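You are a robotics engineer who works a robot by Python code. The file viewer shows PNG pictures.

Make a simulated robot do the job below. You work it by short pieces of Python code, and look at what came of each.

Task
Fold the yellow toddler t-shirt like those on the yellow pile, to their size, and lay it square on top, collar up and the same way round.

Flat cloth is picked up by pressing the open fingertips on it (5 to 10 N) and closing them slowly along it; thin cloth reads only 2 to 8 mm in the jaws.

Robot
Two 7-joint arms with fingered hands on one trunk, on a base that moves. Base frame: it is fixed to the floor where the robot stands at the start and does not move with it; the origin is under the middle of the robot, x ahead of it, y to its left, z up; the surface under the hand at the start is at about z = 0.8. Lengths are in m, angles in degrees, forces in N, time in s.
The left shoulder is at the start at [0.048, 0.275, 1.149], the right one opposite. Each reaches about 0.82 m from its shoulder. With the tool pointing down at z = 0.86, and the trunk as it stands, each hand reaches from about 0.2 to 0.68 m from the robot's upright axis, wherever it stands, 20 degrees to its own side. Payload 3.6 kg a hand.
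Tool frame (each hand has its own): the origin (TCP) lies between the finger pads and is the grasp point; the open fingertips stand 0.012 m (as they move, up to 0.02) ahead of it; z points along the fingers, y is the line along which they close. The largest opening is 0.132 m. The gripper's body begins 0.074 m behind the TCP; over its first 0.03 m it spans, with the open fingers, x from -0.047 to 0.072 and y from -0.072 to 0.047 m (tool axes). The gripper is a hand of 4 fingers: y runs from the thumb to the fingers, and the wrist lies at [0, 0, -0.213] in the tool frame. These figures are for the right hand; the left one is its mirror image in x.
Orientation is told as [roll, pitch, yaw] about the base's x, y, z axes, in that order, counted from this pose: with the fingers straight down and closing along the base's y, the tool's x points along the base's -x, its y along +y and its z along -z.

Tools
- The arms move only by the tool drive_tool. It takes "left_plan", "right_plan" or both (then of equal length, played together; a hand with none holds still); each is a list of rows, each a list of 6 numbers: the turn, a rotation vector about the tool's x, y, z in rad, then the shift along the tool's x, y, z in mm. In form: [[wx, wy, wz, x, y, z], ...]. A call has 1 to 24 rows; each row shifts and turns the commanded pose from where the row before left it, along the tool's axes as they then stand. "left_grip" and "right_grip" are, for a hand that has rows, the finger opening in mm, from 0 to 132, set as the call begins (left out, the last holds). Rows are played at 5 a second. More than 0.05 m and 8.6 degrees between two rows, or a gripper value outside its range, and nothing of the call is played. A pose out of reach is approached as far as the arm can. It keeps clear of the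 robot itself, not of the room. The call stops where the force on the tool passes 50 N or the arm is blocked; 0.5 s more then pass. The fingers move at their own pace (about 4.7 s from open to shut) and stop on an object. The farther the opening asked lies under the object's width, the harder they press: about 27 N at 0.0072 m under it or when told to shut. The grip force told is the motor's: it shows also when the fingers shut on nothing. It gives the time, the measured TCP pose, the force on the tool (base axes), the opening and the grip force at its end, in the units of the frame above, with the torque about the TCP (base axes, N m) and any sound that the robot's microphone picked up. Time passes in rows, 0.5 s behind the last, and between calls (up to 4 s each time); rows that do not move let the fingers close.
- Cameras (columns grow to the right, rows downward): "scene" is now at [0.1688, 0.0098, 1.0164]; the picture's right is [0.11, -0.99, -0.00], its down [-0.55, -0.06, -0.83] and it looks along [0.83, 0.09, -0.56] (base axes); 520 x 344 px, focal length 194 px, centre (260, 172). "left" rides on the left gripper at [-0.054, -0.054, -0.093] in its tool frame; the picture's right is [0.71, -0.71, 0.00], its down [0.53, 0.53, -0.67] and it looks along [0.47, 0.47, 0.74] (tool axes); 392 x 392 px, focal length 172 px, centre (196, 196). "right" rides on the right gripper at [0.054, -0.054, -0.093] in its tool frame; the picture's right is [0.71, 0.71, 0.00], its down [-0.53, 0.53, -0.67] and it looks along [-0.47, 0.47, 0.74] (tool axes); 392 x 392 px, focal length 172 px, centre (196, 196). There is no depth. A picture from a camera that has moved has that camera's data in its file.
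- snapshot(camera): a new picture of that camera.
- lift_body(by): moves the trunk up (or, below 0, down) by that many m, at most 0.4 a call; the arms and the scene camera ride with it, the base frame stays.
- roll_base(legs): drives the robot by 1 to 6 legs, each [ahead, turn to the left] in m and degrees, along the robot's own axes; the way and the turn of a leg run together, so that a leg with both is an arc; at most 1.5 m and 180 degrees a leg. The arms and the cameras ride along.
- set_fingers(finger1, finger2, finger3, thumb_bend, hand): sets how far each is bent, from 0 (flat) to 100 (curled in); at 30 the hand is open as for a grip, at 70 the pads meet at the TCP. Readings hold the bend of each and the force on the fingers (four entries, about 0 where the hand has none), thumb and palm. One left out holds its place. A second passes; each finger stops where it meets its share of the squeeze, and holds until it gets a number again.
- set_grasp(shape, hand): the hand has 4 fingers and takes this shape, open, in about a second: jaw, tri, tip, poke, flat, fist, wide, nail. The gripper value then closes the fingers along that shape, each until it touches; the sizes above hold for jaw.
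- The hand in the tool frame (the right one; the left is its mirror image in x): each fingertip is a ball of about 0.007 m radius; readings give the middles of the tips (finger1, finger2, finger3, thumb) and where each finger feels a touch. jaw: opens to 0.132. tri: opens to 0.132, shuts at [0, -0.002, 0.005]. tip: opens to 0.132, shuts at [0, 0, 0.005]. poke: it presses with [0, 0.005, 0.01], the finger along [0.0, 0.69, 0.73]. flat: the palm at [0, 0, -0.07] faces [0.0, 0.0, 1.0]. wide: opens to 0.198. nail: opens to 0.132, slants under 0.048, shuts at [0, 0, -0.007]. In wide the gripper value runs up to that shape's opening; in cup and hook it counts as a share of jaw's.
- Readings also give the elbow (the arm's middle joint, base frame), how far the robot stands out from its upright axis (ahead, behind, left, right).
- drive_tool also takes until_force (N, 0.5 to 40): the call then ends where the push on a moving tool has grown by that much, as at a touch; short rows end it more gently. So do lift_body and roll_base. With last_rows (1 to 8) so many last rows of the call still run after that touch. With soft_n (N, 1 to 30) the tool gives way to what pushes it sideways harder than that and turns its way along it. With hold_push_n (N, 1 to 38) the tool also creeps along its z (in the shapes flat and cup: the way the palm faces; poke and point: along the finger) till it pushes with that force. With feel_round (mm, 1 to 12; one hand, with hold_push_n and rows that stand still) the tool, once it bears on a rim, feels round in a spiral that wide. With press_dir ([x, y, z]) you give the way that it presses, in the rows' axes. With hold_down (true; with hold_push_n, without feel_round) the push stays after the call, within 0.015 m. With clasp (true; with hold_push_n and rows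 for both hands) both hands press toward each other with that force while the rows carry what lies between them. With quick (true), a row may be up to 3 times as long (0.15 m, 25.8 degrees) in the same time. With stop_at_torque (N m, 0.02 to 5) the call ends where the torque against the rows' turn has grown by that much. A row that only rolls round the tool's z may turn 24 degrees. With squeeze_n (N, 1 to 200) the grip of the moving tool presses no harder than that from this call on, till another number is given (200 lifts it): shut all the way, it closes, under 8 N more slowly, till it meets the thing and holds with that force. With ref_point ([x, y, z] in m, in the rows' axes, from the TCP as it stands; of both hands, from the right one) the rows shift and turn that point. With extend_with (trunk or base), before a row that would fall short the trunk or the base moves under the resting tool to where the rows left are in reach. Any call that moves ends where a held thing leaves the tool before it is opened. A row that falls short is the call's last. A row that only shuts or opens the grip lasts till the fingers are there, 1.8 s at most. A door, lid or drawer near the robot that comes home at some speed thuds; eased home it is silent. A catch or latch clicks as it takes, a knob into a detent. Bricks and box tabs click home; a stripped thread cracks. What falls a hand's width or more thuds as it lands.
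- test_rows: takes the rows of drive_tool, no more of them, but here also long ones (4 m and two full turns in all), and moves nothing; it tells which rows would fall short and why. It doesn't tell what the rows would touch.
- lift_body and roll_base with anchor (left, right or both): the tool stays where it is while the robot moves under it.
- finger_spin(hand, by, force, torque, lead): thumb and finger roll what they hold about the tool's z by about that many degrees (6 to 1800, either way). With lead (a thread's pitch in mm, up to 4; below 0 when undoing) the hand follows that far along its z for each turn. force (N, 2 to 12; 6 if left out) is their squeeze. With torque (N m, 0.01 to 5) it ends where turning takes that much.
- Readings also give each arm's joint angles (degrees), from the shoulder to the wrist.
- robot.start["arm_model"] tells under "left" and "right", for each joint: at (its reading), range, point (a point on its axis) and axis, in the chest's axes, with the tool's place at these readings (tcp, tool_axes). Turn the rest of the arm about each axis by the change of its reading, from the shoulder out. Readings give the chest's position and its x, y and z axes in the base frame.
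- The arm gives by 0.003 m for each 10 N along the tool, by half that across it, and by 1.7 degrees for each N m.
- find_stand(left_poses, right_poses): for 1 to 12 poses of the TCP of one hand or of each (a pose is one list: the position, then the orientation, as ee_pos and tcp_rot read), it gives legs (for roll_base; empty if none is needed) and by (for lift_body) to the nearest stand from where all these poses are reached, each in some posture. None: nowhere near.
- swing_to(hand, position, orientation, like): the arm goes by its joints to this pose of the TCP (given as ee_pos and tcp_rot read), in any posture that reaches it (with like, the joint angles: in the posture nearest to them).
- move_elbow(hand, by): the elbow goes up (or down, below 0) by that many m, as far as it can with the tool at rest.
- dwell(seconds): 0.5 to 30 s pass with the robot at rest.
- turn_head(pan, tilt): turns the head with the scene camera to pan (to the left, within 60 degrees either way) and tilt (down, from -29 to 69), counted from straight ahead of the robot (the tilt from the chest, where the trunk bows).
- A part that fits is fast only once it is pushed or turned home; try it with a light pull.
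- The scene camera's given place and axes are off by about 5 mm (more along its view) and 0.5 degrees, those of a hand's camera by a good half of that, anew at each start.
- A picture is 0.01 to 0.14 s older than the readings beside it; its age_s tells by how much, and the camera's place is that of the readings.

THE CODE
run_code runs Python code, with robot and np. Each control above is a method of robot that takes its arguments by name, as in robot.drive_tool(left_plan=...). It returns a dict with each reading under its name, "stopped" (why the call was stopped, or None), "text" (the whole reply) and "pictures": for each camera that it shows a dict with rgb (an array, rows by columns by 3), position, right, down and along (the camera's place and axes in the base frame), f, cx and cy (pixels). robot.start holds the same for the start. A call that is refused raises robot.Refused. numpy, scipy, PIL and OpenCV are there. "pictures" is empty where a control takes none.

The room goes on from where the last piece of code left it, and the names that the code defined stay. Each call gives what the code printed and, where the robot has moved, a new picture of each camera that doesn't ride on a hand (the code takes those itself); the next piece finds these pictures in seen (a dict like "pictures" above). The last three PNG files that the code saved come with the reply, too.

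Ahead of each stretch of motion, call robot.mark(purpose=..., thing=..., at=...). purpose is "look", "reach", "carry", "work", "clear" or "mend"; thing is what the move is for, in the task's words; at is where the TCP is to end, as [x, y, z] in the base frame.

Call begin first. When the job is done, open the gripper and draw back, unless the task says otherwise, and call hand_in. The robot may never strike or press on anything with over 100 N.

Request:
begin()

```text
The code runs in /workdir/runs/start0.
clock: 0.0
left_ee_pos: [0.3857, 0.2429, 1.0963]
left_tcp_rot: [0.1, 0.6, -0.1]
left_force: [0.0, 0.0, 0.0]
left_moment: [0.0, 0.0, 0.0]
left_opening: 0.132
left_grasp_force: 0.1
left_shape: jaw
left_bend: [30.0, 30.0, 30.0, 30.0]
left_finger forces: [0.0, 0.0, 0.0, 0.1, 0.1, 0.1]
left_fingertips: [[-0.0728, 0.0001, 0.0051], [0.0002, 0.0729, 0.0054], [0.073, 0.0003, 0.0049], [-0.0002, -0.0729, 0.0042]]
left_joint angles: [102.5, 72.6, -70.8, 113.8, -64.1, 97.3, -24.5]
left_elbow: [0.2451, 0.49, 1.2631]
right_ee_pos: [0.3472, -0.0844, 1.1259]
right_tcp_rot: [0.2, 0.2, -0.5]
right_force: [0.0, 0.0, 0.0]
right_moment: [0.0, 0.0, 0.0]
right_opening: 0.132
right_grasp_force: 0.0
right_shape: jaw
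right_bend: [30.0, 30.0, 30.0, 30.0]
right_finger forces: [0.0, 0.0, 0.0, 0.1, 0.0, 0.1]
right_fingertips: [[0.0723, 0.0004, 0.0049], [-0.0001, 0.0721, 0.0047], [-0.0719, -0.0003, 0.0047], [-0.0006, -0.0738, 0.0054]]
right_joint angles: [110.8, 47.1, -66.1, 107.8, 118.8, -97.5, -0.9]
right_elbow: [0.3142, -0.368, 1.2881]
trunk travel left (down, up): [-0.403, 0.273]
robot x, y, heading: [0.0007, 0.0013, 0.0]
stands out: [0.47, 0.25, 0.56, 0.43]
chest position: [0.0086, -0.0, 1.1258]
chest axes: [[0.9993, 0.0, -0.0377], [0.0, 1.0, 0.0], [0.0377, 0.0, 0.9993]]
head pan, tilt: [6.1, 33.7]
at 0 s; pictures: scene
```

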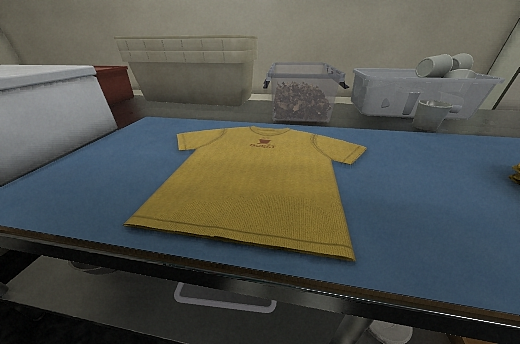

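```python
from PIL import Image
import json
print(robot.start.keys())
def save(p,name,s=2):
    im=Image.fromarray(p['rgb']); im=im.resize((im.width*s,im.height*s),Image.LANCZOS); im.save(name)
P={}
for c in ['scene','left','right']:
    r=robot.snapshot(camera=c)
    print(r.keys())
    p=r['pictures'][c]; P[c]=p
    print({k:v for k,v in p.items() if k!='rgb'})
    save(p,c+'.png',3 if c=='scene' else 2)
print(robot.start['arm_model'])
```

```text
dict_keys(['stopped', 'text', 'clock', 'left_ee_pos', 'left_tcp_rot', 'left_force', 'left_moment', 'left_opening', 'left_grasp_force', 'left_shape', 'left_bend', 'left_finger forces', 'left_fingertips', 'left_joint angles', 'left_elbow', 'right_ee_pos', 'right_tcp_rot', 'right_force', 'right_moment', 'right_opening', 'right_grasp_force', 'right_shape', 'right_bend', 'right_finger forces', 'right_fingertips', 'right_joint angles', 'right_elbow', 'trunk travel left (down, up)', 'robot x, y, heading', 'stands out', 'chest position', 'chest axes', 'head pan, tilt', 'pictures', 'arm_model'])
dict_keys(['stopped', 'text', 'taken', 'pictures'])
{'position': array([0.1688, 0.0098, 1.0164]), 'right': array([ 1.063e-01, -9.943e-01, -1.000e-04]), 'down': array([-0.5527, -0.059 , -0.8313]), 'along': array([ 0.8266,  0.0884, -0.5558]), 'f': 193.6, 'cx': 260.0, 'cy': 172.0, 'age_s': 0.013}
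dict_keys(['stopped', 'text', 'taken', 'pictures'])
{'position': array([0.4412, 0.1876, 1.1872]), 'right': array([-0.708 , -0.7062,  0.0063]), 'down': array([-0.5178,  0.5253,  0.6753]), 'along': array([-0.4802,  0.4748, -0.7376]), 'f': 172.2, 'cx': 196.0, 'cy': 196.0, 'age_s': 0.028}
dict_keys(['stopped', 'text', 'taken', 'pictures'])
{'position': array([ 0.2929, -0.1389,  1.2183]), 'right': array([-0.7008,  0.7133,  0.0046]), 'down': array([0.5329, 0.5192, 0.6681]), 'along': array([ 0.4742,  0.4707, -0.7441]), 'f': 172.2, 'cx': 196.0, 'cy': 196.0, 'age_s': 0.044}
{'left': {'at': [102.5, 72.65, -70.84, 113.82, -64.14, 97.32, -24.5], 'range': [[-66.0, 170.0], [-23.0, 147.0], [-147.0, 147.0], [2.0, 144.0], [-164.0, 164.0], [-115.0, 115.0], [-172.0, 172.0]], 'point': [[0.019, 0.2146, 0.0015], [0.0386, 0.2754, 0.0249], [0.0904, 0.3456, 0.0587], [0.2313, 0.4904, 0.1465], [0.2916, 0.4195, 0.1725], [0.3711, 0.2425, 0.1993], [0.3727, 0.2426, 0.1443]], 'axis': [[0.0003, -0.9553, -0.2955], [-0.2172, -0.2885, 0.9325], [-0.5533, -0.7507, -0.3611], [0.4691, 0.0774, -0.8797], [-0.4063, 0.9034, -0.1371], [0.9102, 0.4133, 0.026], [-0.0277, -0.0018, 0.9996]], 'slides': [False, False, False, False, False, False, False], 'tcp': [0.377, 0.2429, -0.0135], 'tool_axes': [[-0.9996, 0.0015, -0.0277], [0.0014, 1.0, 0.0019], [0.0277, 0.0018, -0.9996]]}, 'right': {'at': [110.84, 47.09, -66.08, 107.78, 118.79, -97.5, -0.95], 'range': [[-66.0, 170.0], [-23.0, 147.0], [-147.0, 147.0], [2.0, 144.0], [-164.0, 164.0], [-115.0, 115.0], [-172.0, 172.0]], 'point': [[0.019, -0.2146, 0.0015], [0.0377, -0.2746, 0.0275], [0.1135, -0.3106, 0.069], [0.2986, -0.368, 0.1739], [0.3255, -0.2792, 0.2011], [0.3296, -0.0852, 0.2274], [0.3315, -0.0851, 0.1724]], 'axis': [[-0.0003, -0.9553, 0.2955], [0.3565, -0.2762, -0.8926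], [0.8098, -0.3852, 0.4426], [-0.5148, -0.1045, 0.8509], [0.0208, 0.9907, 0.1343], [0.999, -0.0258, 0.0353], [0.0354, 0.0029, -0.9994]], 'slides': [False, False, False, False, False, False, False], 'tcp': [0.3371, -0.0846, 0.0146], 'tool_axes': [[-0.9993, 0.0092, -0.0353], [0.0091, 1.0, 0.0032], [0.0354, 0.0029, -0.9994]]}}
at 0 s; pictures: scene.png, left.png, right.png
```

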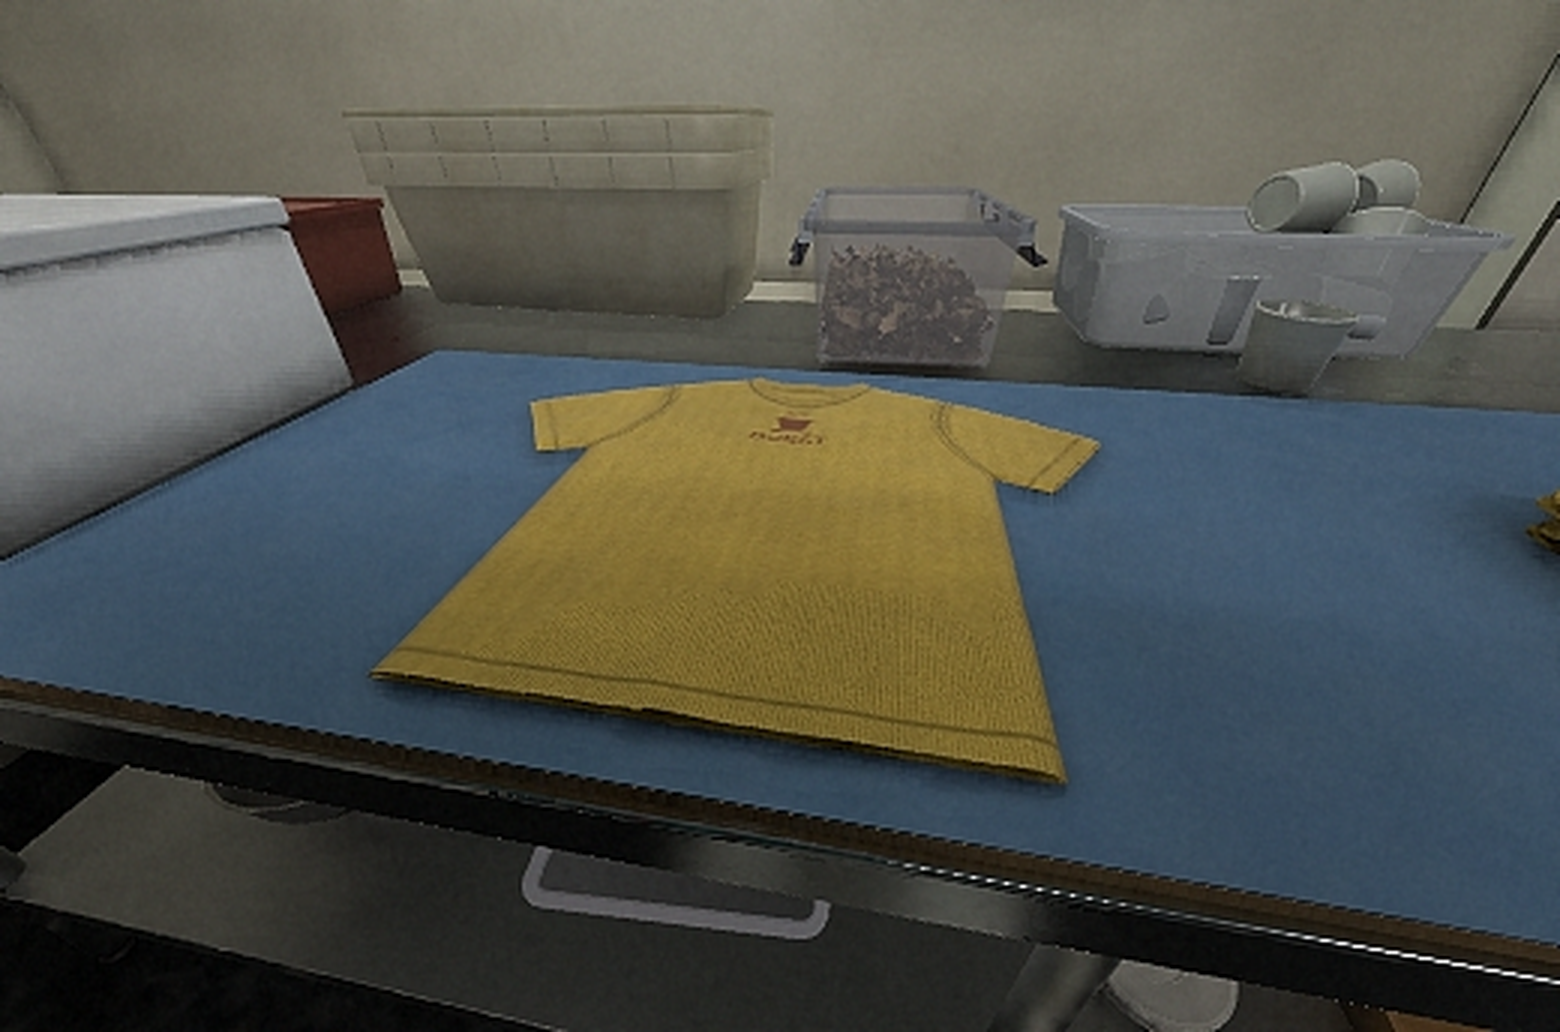

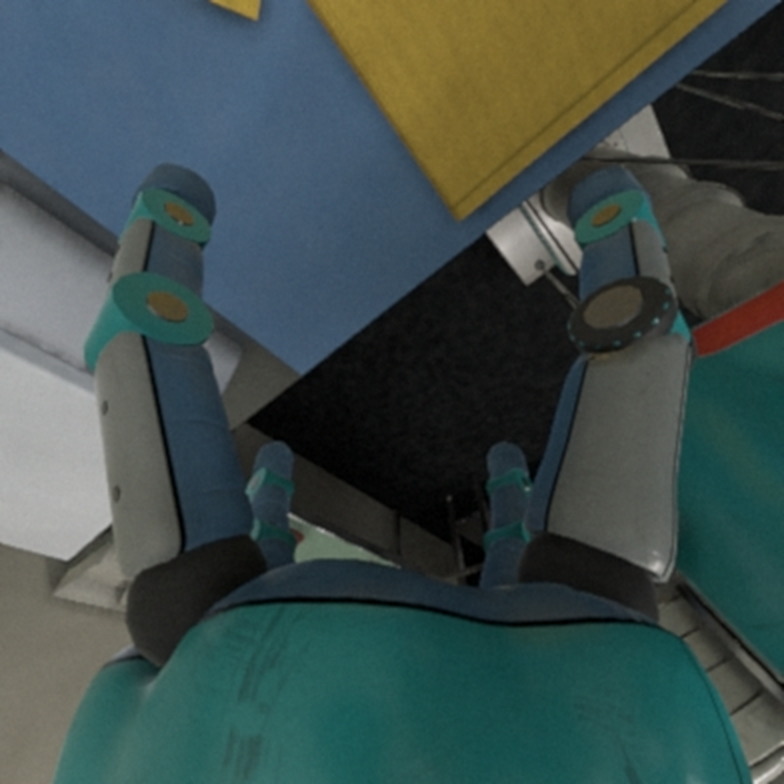

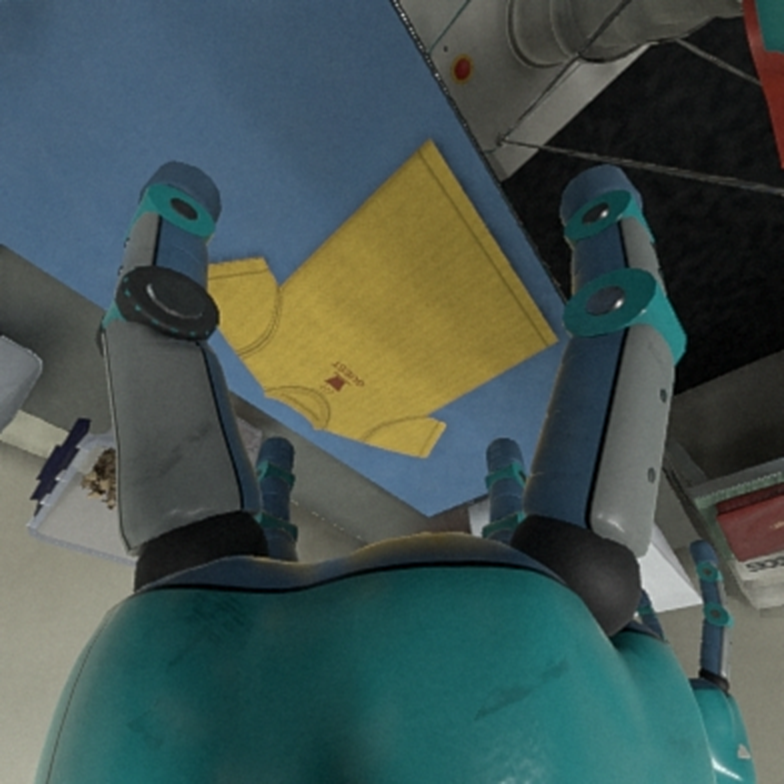

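```python
robot.mark(purpose="look",thing="yellow pile",at=[0.3472,-0.0844,1.1259])
r=robot.turn_head(pan=-42,tilt=36)
print(r['text'])
p=robot.snapshot(camera='scene')['pictures']['scene']; P['scene2']=p
print({k:v for k,v in p.items() if k!='rgb'})
save(p,'scene.png',3)
```

```text
clock: 1.6
left_ee_pos: [0.3856, 0.2428, 1.0959]
left_tcp_rot: [0.1, 0.7, -0.1]
left_force: [0.0, 0.0, 0.0]
left_moment: [0.0, 0.0, 0.0]
left_opening: 0.132
left_grasp_force: 0.0
left_shape: jaw
left_bend: [30.0, 30.0, 30.0, 30.0]
left_finger forces: [0.1, 0.0, 0.0, 0.0, 0.1, 0.0]
left_fingertips: [[-0.0728, 0.0001, 0.0051], [0.0002, 0.0729, 0.0054], [0.073, 0.0003, 0.0049], [-0.0002, -0.0729, 0.0042]]
left_joint angles: [102.5, 72.6, -70.9, 113.8, -64.1, 97.3, -24.5]
left_elbow: [0.246, 0.49, 1.2631]
right_ee_pos: [0.3472, -0.0845, 1.1256]
right_tcp_rot: [0.2, 0.2, -0.5]
right_force: [0.0, 0.0, 0.0]
right_moment: [0.0, 0.0, 0.0]
right_opening: 0.132
right_grasp_force: 0.0
right_shape: jaw
right_bend: [30.0, 30.0, 30.0, 30.0]
right_finger forces: [0.0, 0.0, 0.0, 0.0, 0.1, 0.0]
right_fingertips: [[0.0723, 0.0004, 0.0049], [-0.0001, 0.0721, 0.0047], [-0.0719, -0.0003, 0.0047], [-0.0006, -0.0738, 0.0054]]
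right_joint angles: [110.8, 47.1, -66.1, 107.8, 118.8, -97.5, -1.0]
right_elbow: [0.3142, -0.368, 1.2881]
trunk travel left (down, up): [-0.403, 0.273]
robot x, y, heading: [0.0007, 0.0013, 0.0]
stands out: [0.47, 0.25, 0.56, 0.43]
chest position: [0.0086, -0.0, 1.1258]
chest axes: [[0.9993, 0.0, -0.0377], [0.0, 1.0, 0.0], [0.0377, 0.0, 0.9993]]
head pan, tilt: [-42.1, 36.1]
{'position': array([ 0.1452, -0.0614,  1.0122]), 'right': array([-6.699e-01, -7.425e-01,  6.000e-04]), 'down': array([-0.4377,  0.3943, -0.8081]), 'along': array([ 0.5997, -0.5416, -0.5891]), 'f': 193.6, 'cx': 260.0, 'cy': 172.0, 'age_s': 0.045}
at 2 s; pictures: scene, scene.png
```

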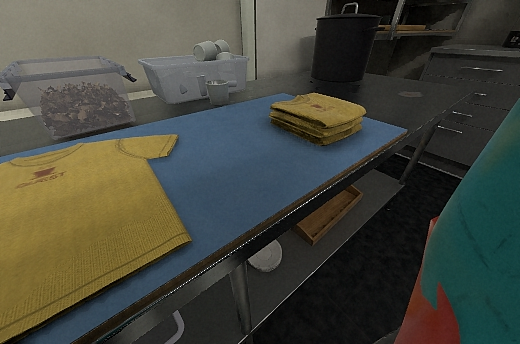

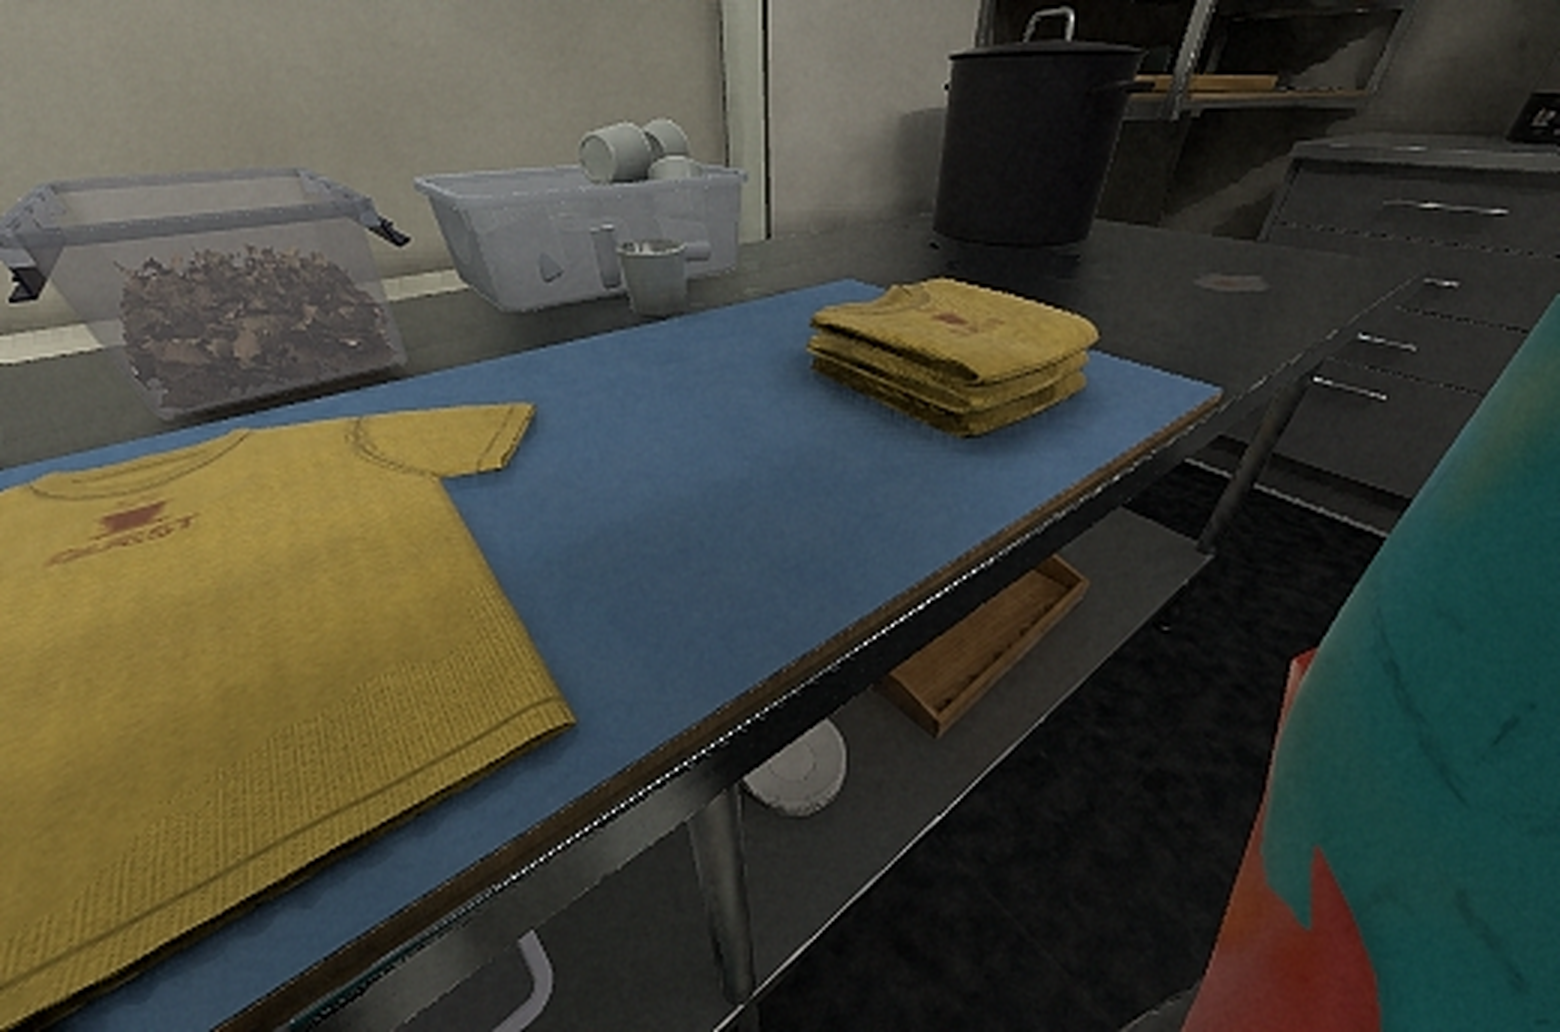

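```python
import cv2
def ray(p,u,v):
    d=p['along']+p['right']*(u-p['cx'])/p['f']+p['down']*(v-p['cy'])/p['f']
    return np.array(p['position']),d/np.linalg.norm(d)
def hit(p,u,v,z):
    o,d=ray(p,u,v); return o+d*(z-o[2])/d[2]
def proj(p,X):
    X=np.asarray(X,float)-p['position']; zz=X@p['along']
    return np.stack([p['cx']+p['f']*(X@p['right'])/zz,p['cy']+p['f']*(X@p['down'])/zz],-1)
def tri(obs):
    A=np.zeros((3,3));b=np.zeros(3)
    for p,u,v in obs:
        o,d=ray(p,u,v);M=np.eye(3)-np.outer(d,d);A+=M;b+=M@o
    X=np.linalg.solve(A,b)
    return X,[np.round(proj(p,X)-[u,v],1) for p,u,v in obs]
def crop(p,u0,v0,u1,v1,s,name,gain=1.0):
    im=np.clip(p['rgb'][v0:v1,u0:u1].astype(float)*gain,0,255).astype(np.uint8)
    im=cv2.resize(im,None,fx=s,fy=s,interpolation=cv2.INTER_CUBIC)
    Image.fromarray(im).save(name)
def top(p,z,x0,x1,y0,y1,res=0.001,name=None,grid=0.05,gain=1.3):
    xs=np.arange(x1,x0,-res);ys=np.arange(y1,y0,-res)
    Y,X=np.meshgrid(ys,xs)
    W=np.stack([X,Y,np.full_like(X,z)],-1)
    uv=proj(p,W).astype(np.float32)-0.5
    zz=(W-p['position'])@p['along']
    uv[zz<=0]=-100
    im=cv2.remap(p['rgb'],uv[...,0],uv[...,1],cv2.INTER_CUBIC)
    im=np.clip(im*gain,0,255).astype(np.uint8)
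    if grid:
        for x in np.arange(np.ceil(x0/grid)*grid,x1,grid):
            r=int(round((x1-x)/res)); 
            if r<im.shape[0]: im[r,::4]=255
            cv2.putText(im,'%.2f'%x,(2,r-2),0,0.4,(255,255,255),1)
        for y in np.arange(np.ceil(y0/grid)*grid,y1,grid):
            c=int(round((y1-y)/res)); 
            if c<im.shape[1]: im[::4,c]=255
            cv2.putText(im,'%.2f'%y,(c+2,12),0,0.4,(255,255,255),1)
    if name: Image.fromarray(im).save(name)
    return im
print(tri([(P['scene'],372/3,676/3),(P['left'],459/2,220/2),(P['right'],557/2,341/2)]))
print(tri([(P['scene'],1067/3,783/3),(P['scene2'],577/3,723/3),(P['right'],430/2,139/2)]))
print(tri([(P['scene'],1100/3,443/3),(P['scene2'],535/3,405/3)]))
print(tri([(P['scene'],1052/3,492/3),(P['scene2'],503/3,468/3),(P['right'],264/2,259/2)]))
print(tri([(P['scene'],537/3,450/3),(P['left'],258/2,20/2),(P['right'],445/2,423/2)]))
print(tri([(P['scene'],436/3,351/3),(P['right'],428/2,516/2)]))
top(P['scene'],0.8,0.2,0.85,-0.35,0.5,name='a.png')
top(P['right'],0.8,0.2,0.85,-0.35,0.5,name='b.png')
crop(P['scene2'],255,80,380,160,10,'c.png',1.6)
```

```text
(array([0.32048483, 0.21072323, 0.81709235]), [array([-4.,  0.]), array([ 0.1, -2.3]), array([ 0. , -0.5])])
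(array([ 0.29663936, -0.08598588,  0.81878829]), [array([6.1, 3.8]), array([-6.3,  2.3]), array([-1.3,  0.3])])
(array([ 0.66283381, -0.22419645,  0.78096638]), [array([-0.2,  0.6]), array([-0.2, -0.6])])
(array([ 0.50586831, -0.13765314,  0.81717395]), [array([3.2, 1.8]), array([-3.9,  0.2]), array([-0.7,  0.3])])
(array([0.53392168, 0.23150889, 0.81640381]), [array([-0.3,  0.2]), array([-1.2, -3.8]), array([ 0.9, -0.2])])
(array([0.78622172, 0.47301238, 0.80069005]), [array([0.8, 0.4]), array([0.4, 0.4])])
at 2 s; pictures: a.png, b.png, c.png
```

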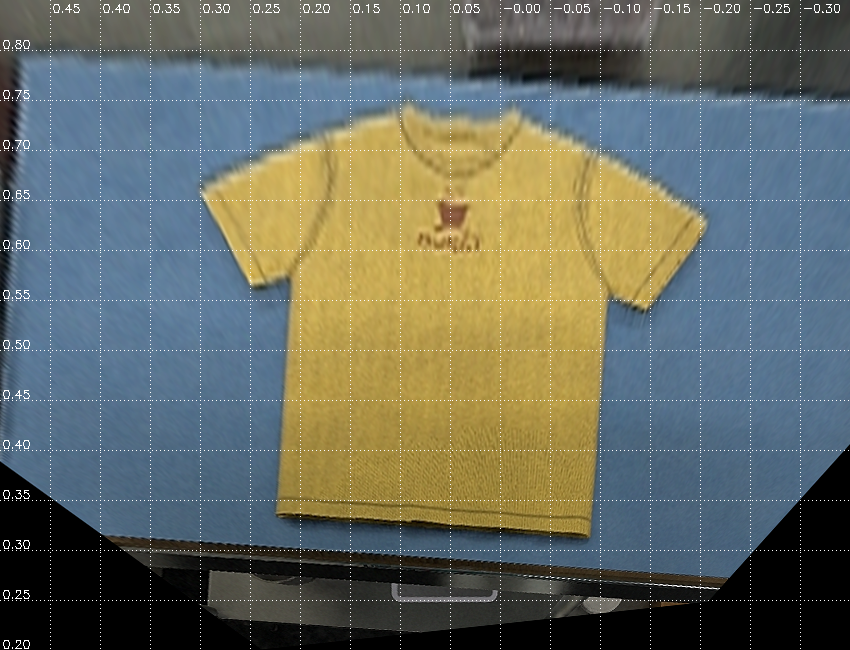

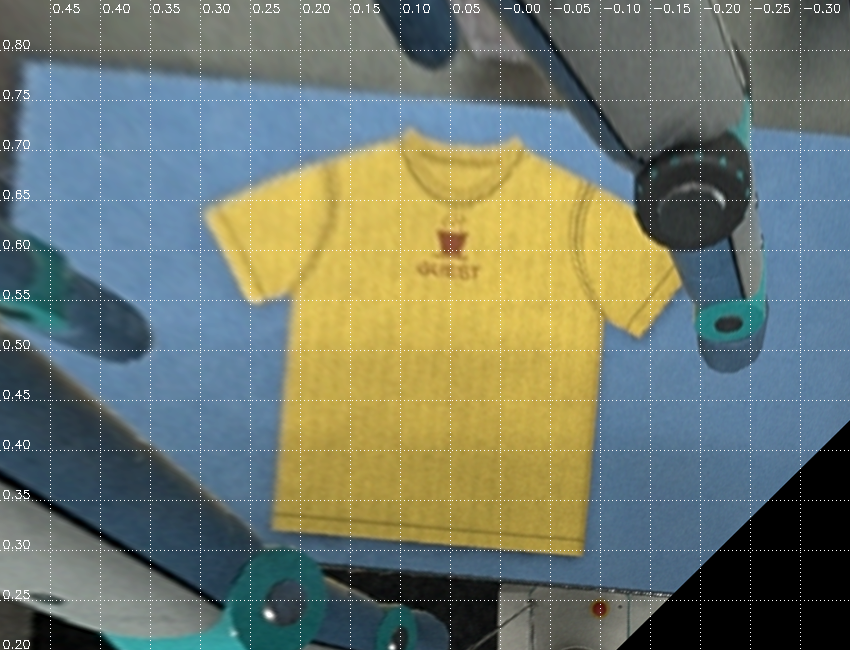

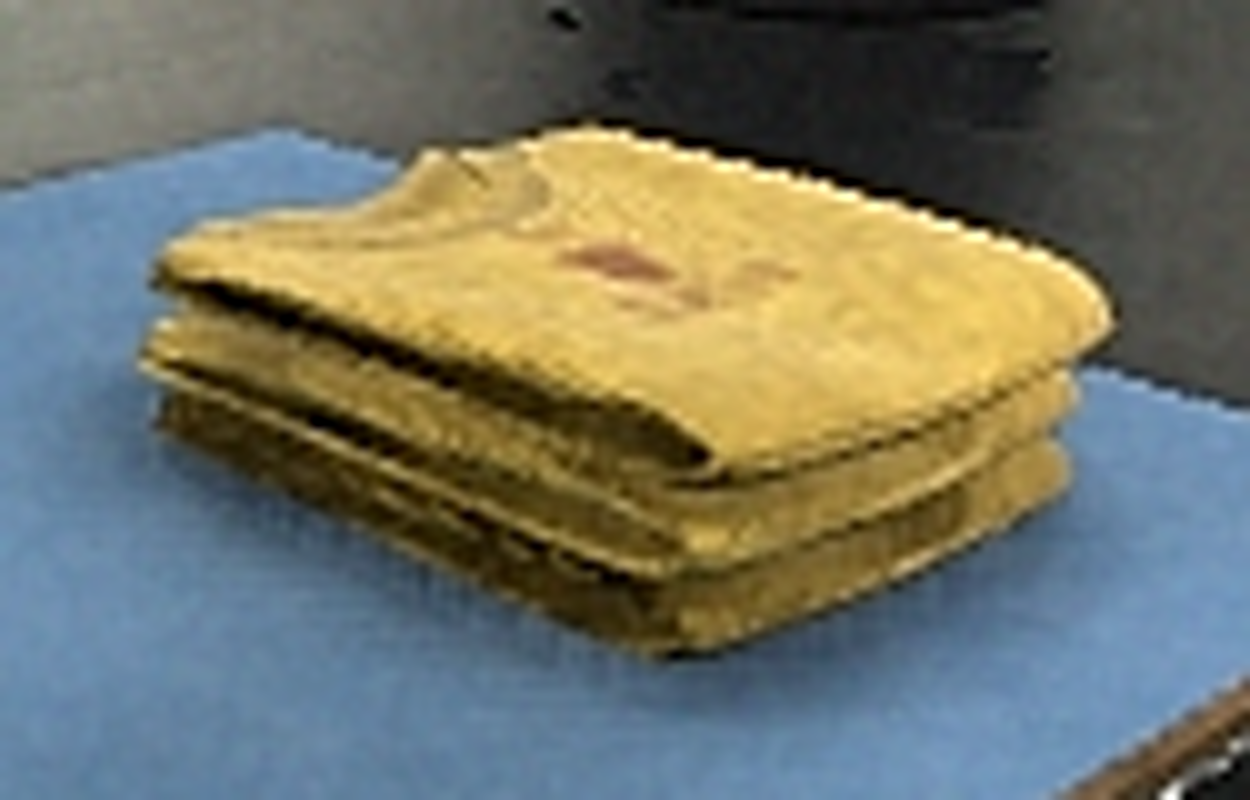

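```python
for z in (0.8,0.81):
  print(z)
  for nm,o in dict(hemL=[('scene',372/3,676/3),('left',459/2,220/2),('right',557/2,341/2)],
   hemR=[('scene',1067/3,783/3),('scene2',577/3,723/3),('right',430/2,139/2)],
   slR=[('scene',1100/3,443/3),('scene2',535/3,405/3)],
   slR2=[('scene',1052/3,492/3),('scene2',503/3,468/3),('right',264/2,259/2)],
   slL2=[('scene',537/3,450/3),('left',258/2,20/2),('right',445/2,423/2)]).items():
    print(nm,[(c,np.round(hit(P[c],u,v,z),3)[:2].tolist()) for c,u,v in o])
top(P['scene2'],0.8,0.1,0.85,-0.85,0.25,name='a.png')
top(P['left'],0.8,0.2,0.85,-0.1,0.6,name='b.png')
top(P['scene2'],0.86,0.2,0.7,-0.75,-0.25,res=0.0005,name='c.png')
```

```text
0.8
hemL [('scene', [0.334, 0.222]), ('left', [0.312, 0.215]), ('right', [0.323, 0.227])]
hemR [('scene', [0.313, -0.089]), ('scene2', [0.309, -0.096]), ('right', [0.295, -0.082])]
slR [('scene', [0.626, -0.207]), ('scene2', [0.616, -0.21])]
slR2 [('scene', [0.542, -0.146]), ('scene2', [0.533, -0.151]), ('right', [0.513, -0.137])]
slL2 [('scene', [0.565, 0.25]), ('left', [0.535, 0.236]), ('right', [0.547, 0.245])]
0.81
hemL [('scene', [0.327, 0.212]), ('left', [0.315, 0.214]), ('right', [0.322, 0.218])]
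hemR [('scene', [0.306, -0.085]), ('scene2', [0.301, -0.094]), ('right', [0.295, -0.083])]
slR [('scene', [0.605, -0.197]), ('scene2', [0.594, -0.203])]
slR2 [('scene', [0.525, -0.139]), ('scene2', [0.515, -0.147]), ('right', [0.508, -0.137])]
slL2 [('scene', [0.547, 0.238]), ('left', [0.532, 0.234]), ('right', [0.54, 0.236])]
at 2 s; pictures: a.png, b.png, c.png
```

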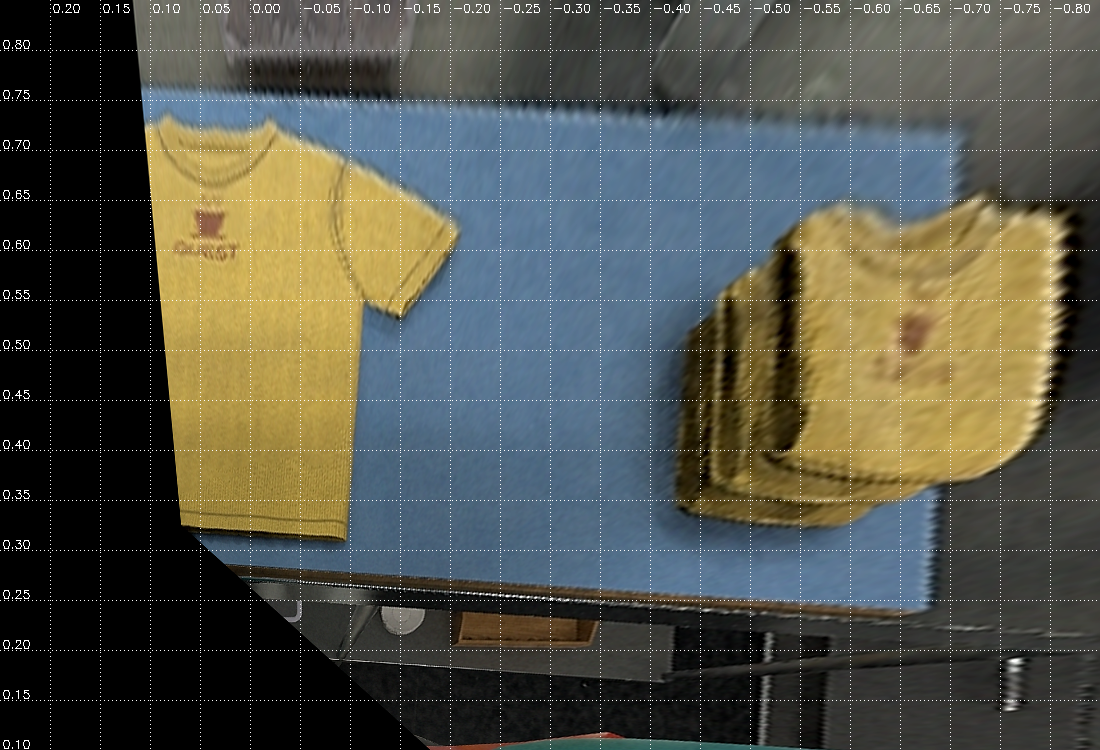

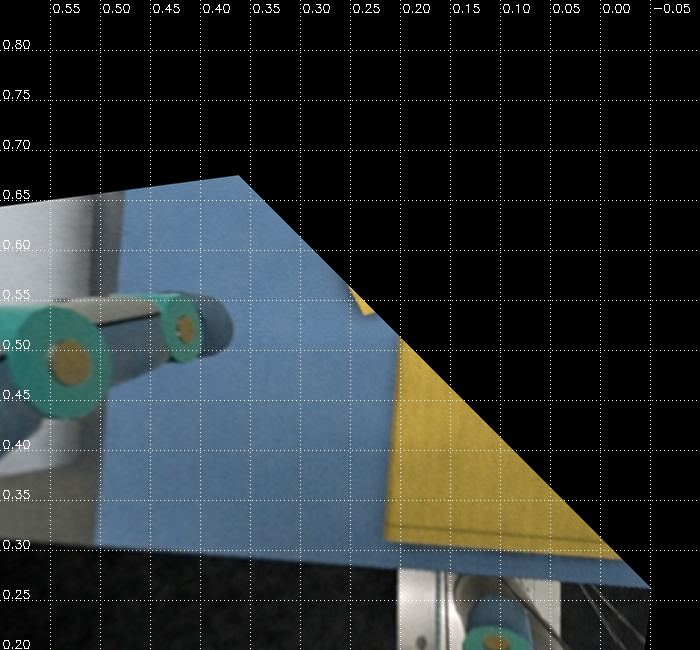

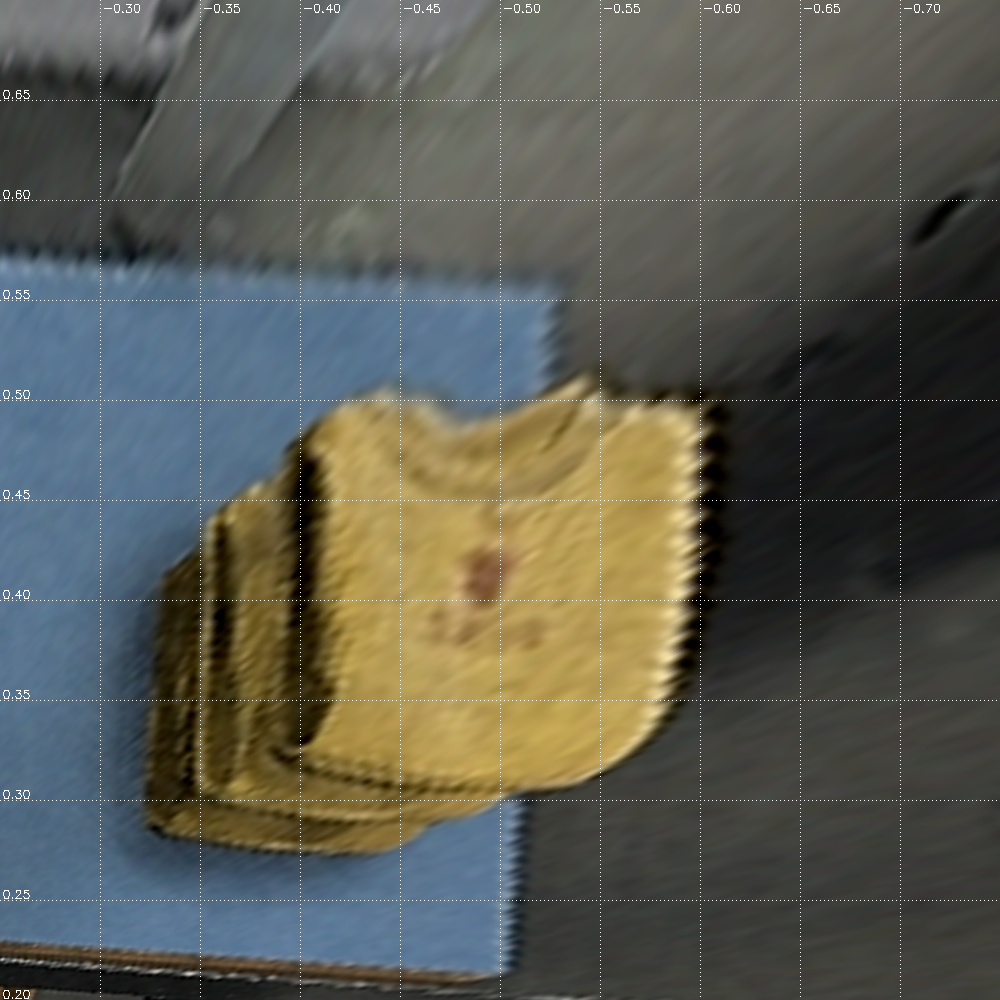

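```python
import time
def snap(c,n=1):
    ps=[robot.snapshot(camera=c)['pictures'][c] for i in range(n)]
    p=dict(ps[-1]); p['rgb']=np.mean([q['rgb'].astype(float) for q in ps],0).round().astype(np.uint8); return p
t=time.time()
P['scene2']=snap('scene',6); P['right']=snap('right',4);P['left']=snap('left',4)
print(time.time()-t)
crop(P['scene2'],0,200,220,344,6,'a.png',1.8)
crop(P['scene2'],255,80,380,160,10,'b.png',1.6)
a=np.hstack([P['left']['rgb'][0:200,192:392],P['right']['rgb'][0:200,192:392]])
Image.fromarray(cv2.resize(np.clip(a*1.5,0,255).astype(np.uint8),None,fx=4,fy=4,interpolation=cv2.INTER_CUBIC)).save('c.png')
```

```text
4.12253212928772
at 2 s; pictures: a.png, b.png, c.png
```

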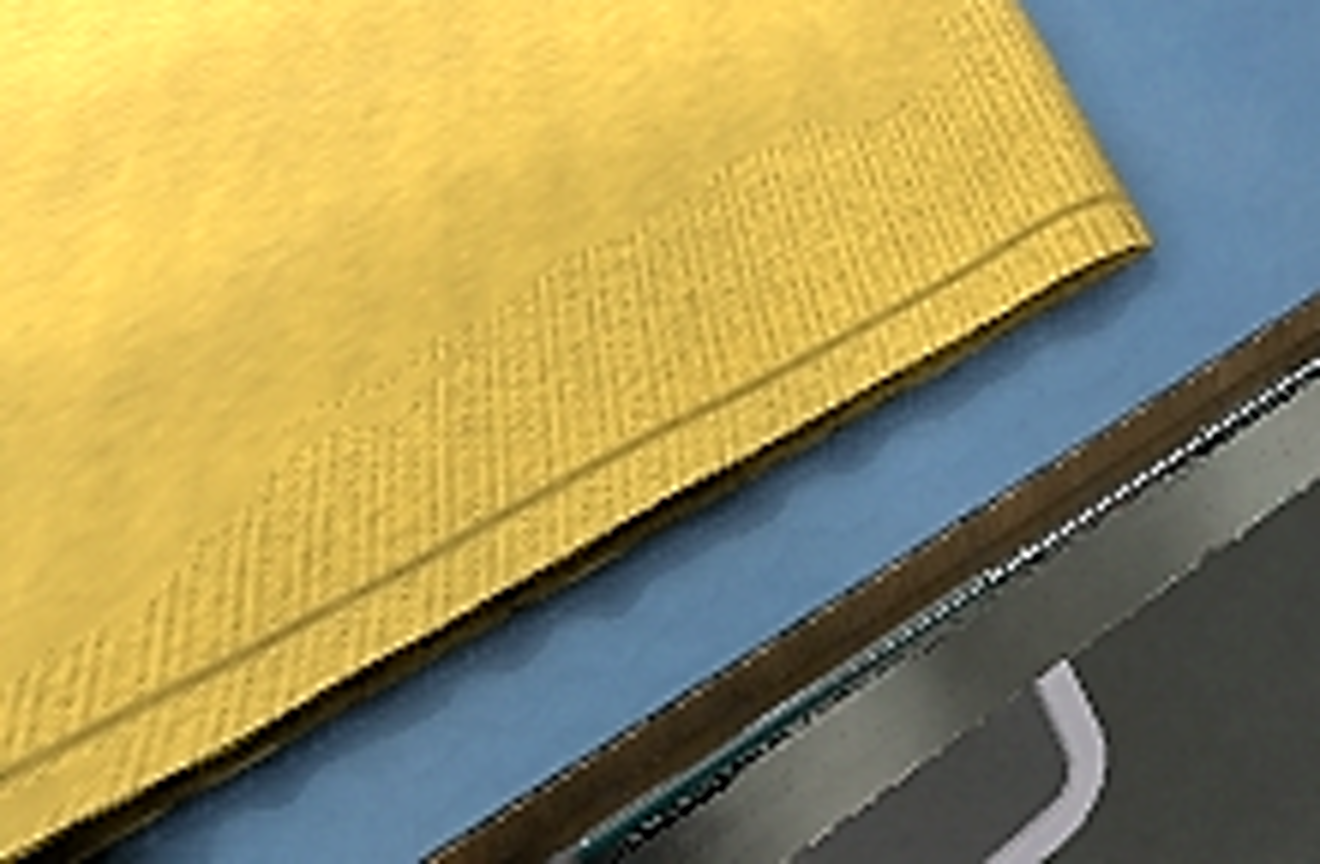

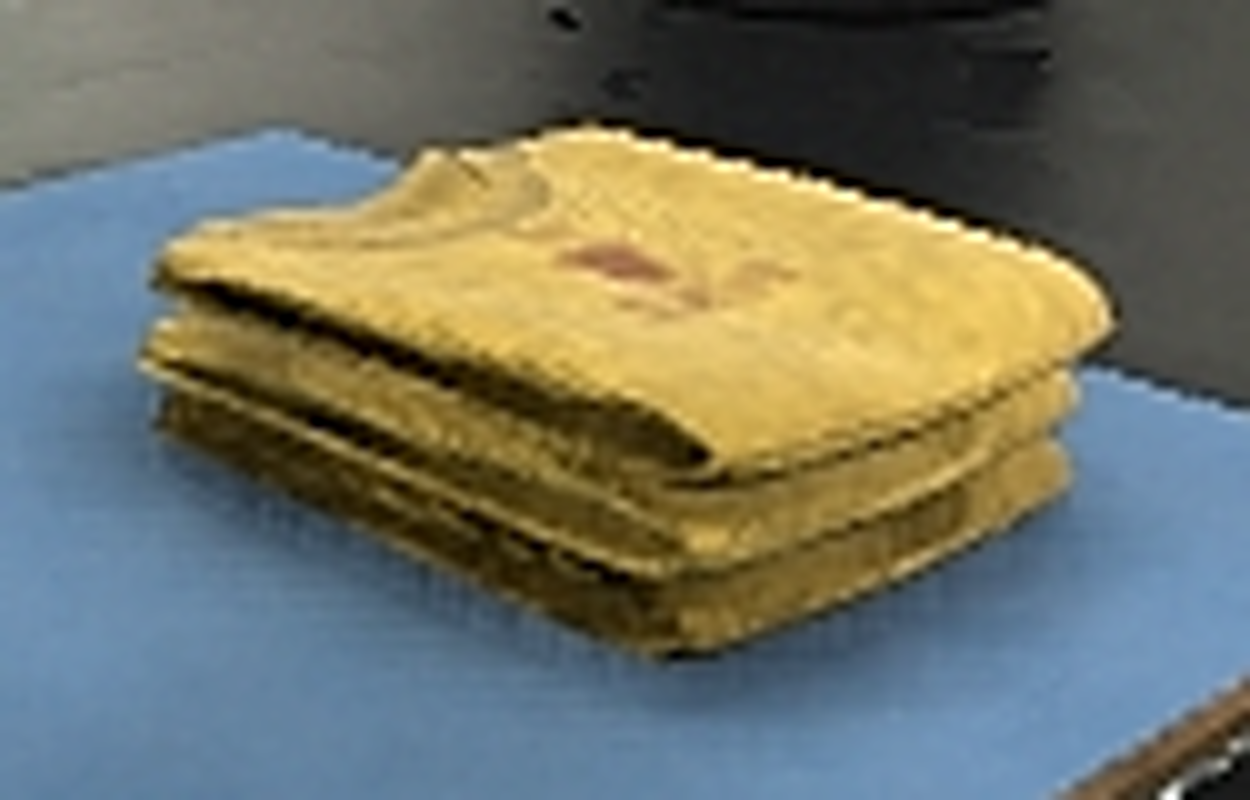

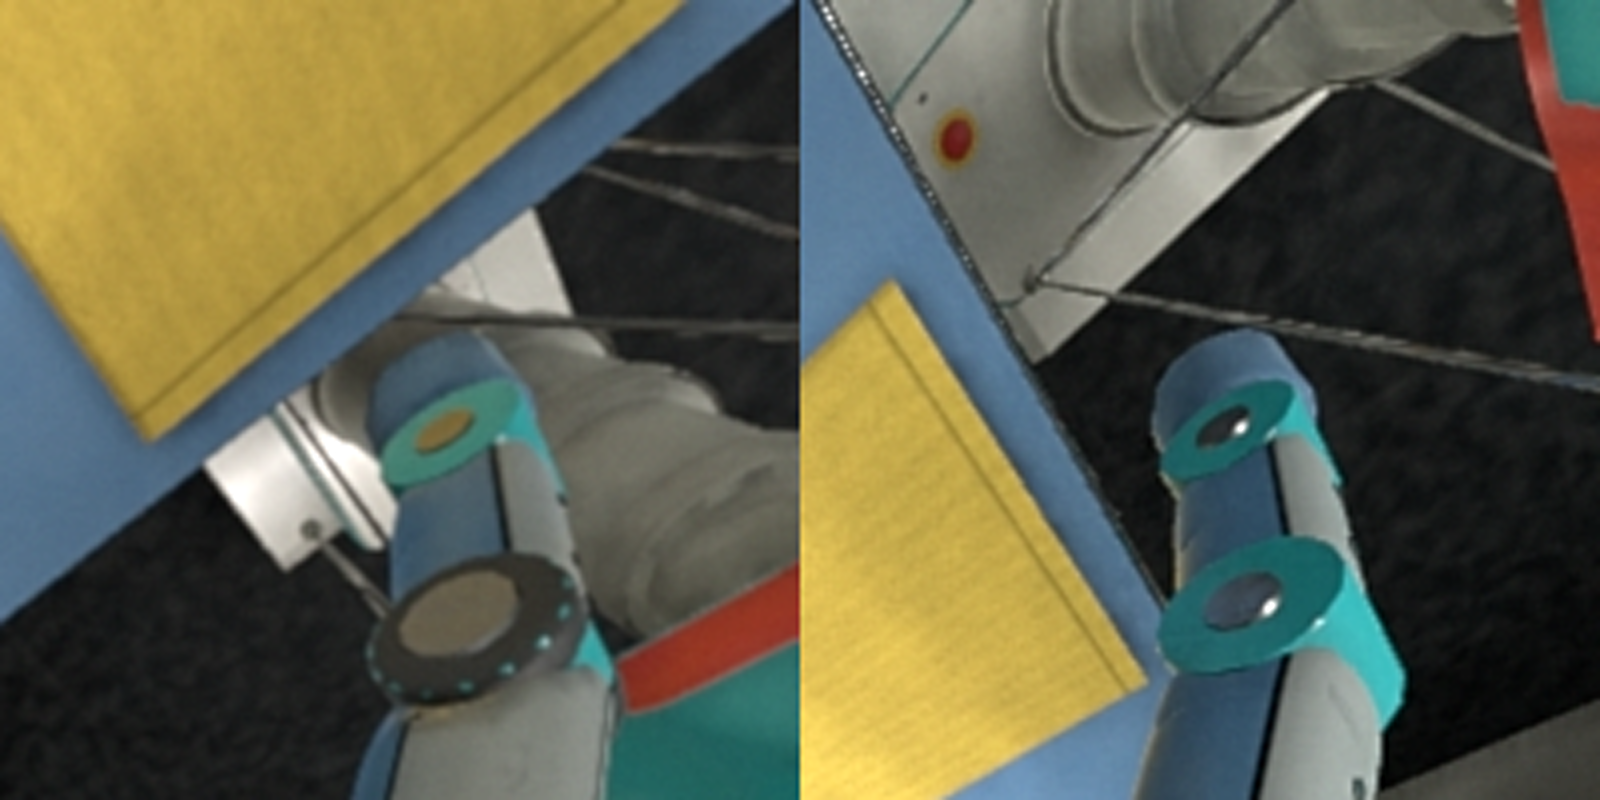

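```python
for z in (0.0,0.1,0.2,0.3):
    print(z,'L corner',np.round(hit(P['left'],192+287/4,572/4,z),3),np.round(hit(P['left'],192+532/4,210/4,z),3),'eye',np.round(hit(P['left'],192+312/4,528/4,z),3),'R corner',np.round(hit(P['right'],192+240/4,362/4,z),3),'eye',np.round(hit(P['right'],192+232/4,280/4,z),3))
    print('   shelf edge',np.round(hit(P['scene2'],1210/3,560/3,z),3),np.round(hit(P['scene2'],745/3,1005/3,z),3),np.round(hit(P['scene'],5/3,895/3,z),3),np.round(hit(P['scene'],650/3,1030/3,z),3))
for poses in ([[0.33,-0.45,0.88,0,0,0],[0.52,-0.45,0.88,0,0,0]],):
    print(robot.find_stand(left_poses=poses,right_poses=[[0.32,-0.6,0.88,0,0,0],[0.51,-0.6,0.88,0,0,0]]))
print(robot.find_stand(left_poses=[[0.68,0.15,0.81,0,0,0]],right_poses=[[0.68,-0.04,0.81,0,0,0]]))
print(robot.find_stand(left_poses=[[0.68,0.15,0.81,0,-30,0]],right_poses=[[0.68,-0.04,0.81,0,-30,0]]))
print(robot.find_stand(left_poses=[[0.33,0.2,1.25,0,0,0]],right_poses=[[0.32,-0.08,1.25,0,0,0]]))
```

```text
0.0 L corner [-0.315  0.232 -0.   ] [-0.091 -0.263  0.   ] eye [-0.273  0.159  0.   ] R corner [0.207 0.268 0.   ] eye [0.158 0.172 0.   ]
   shelf edge [ 0.255 -1.715  0.   ] [ 0.362 -0.193  0.   ] [0.469 1.284 0.   ] [0.416 0.213 0.   ]
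0.1 L corner [-0.251  0.228  0.1  ] [-0.046 -0.225  0.1  ] eye [-0.213  0.161  0.1  ] R corner [0.214 0.234 0.1  ] eye [0.169 0.147 0.1  ]
   shelf edge [ 0.244 -1.551  0.1  ] [ 0.34 -0.18  0.1 ] [0.439 1.159 0.1  ] [0.391 0.193 0.1  ]
0.2 L corner [-0.187  0.224  0.2  ] [-0.001 -0.187  0.2  ] eye [-0.153  0.164  0.2  ] R corner [0.221 0.201 0.2  ] eye [0.18  0.121 0.2  ]
   shelf edge [ 0.233 -1.388  0.2  ] [ 0.319 -0.167  0.2  ] [0.41  1.033 0.2  ] [0.367 0.173 0.2  ]
0.3 L corner [-0.124  0.221  0.3  ] [ 0.044 -0.149  0.3  ] eye [-0.092  0.166  0.3  ] R corner [0.228 0.168 0.3  ] eye [0.191 0.095 0.3  ]
   shelf edge [ 0.223 -1.225  0.3  ] [ 0.298 -0.154  0.3  ] [0.38  0.908 0.3  ] [0.343 0.153 0.3  ]
{'stopped': None, 'text': 'legs: [[0.0, 81.9], [-0.5303, 0.0], [0.0, -81.9]]\nby: -0.1', 'legs': [[0.0, 81.9], [-0.5303, 0.0], [0.0, -81.9]], 'by': -0.1, 'pictures': {}}
{'stopped': None, 'text': 'legs: None\nby: None', 'legs': None, 'by': None, 'pictures': {}}
{'stopped': None, 'text': 'legs: []\nby: -0.3', 'legs': [], 'by': -0.3, 'pictures': {}}
{'stopped': None, 'text': 'legs: []\nby: 0.0', 'legs': [], 'by': 0.0, 'pictures': {}}
at 2 s; pictures: scene
```

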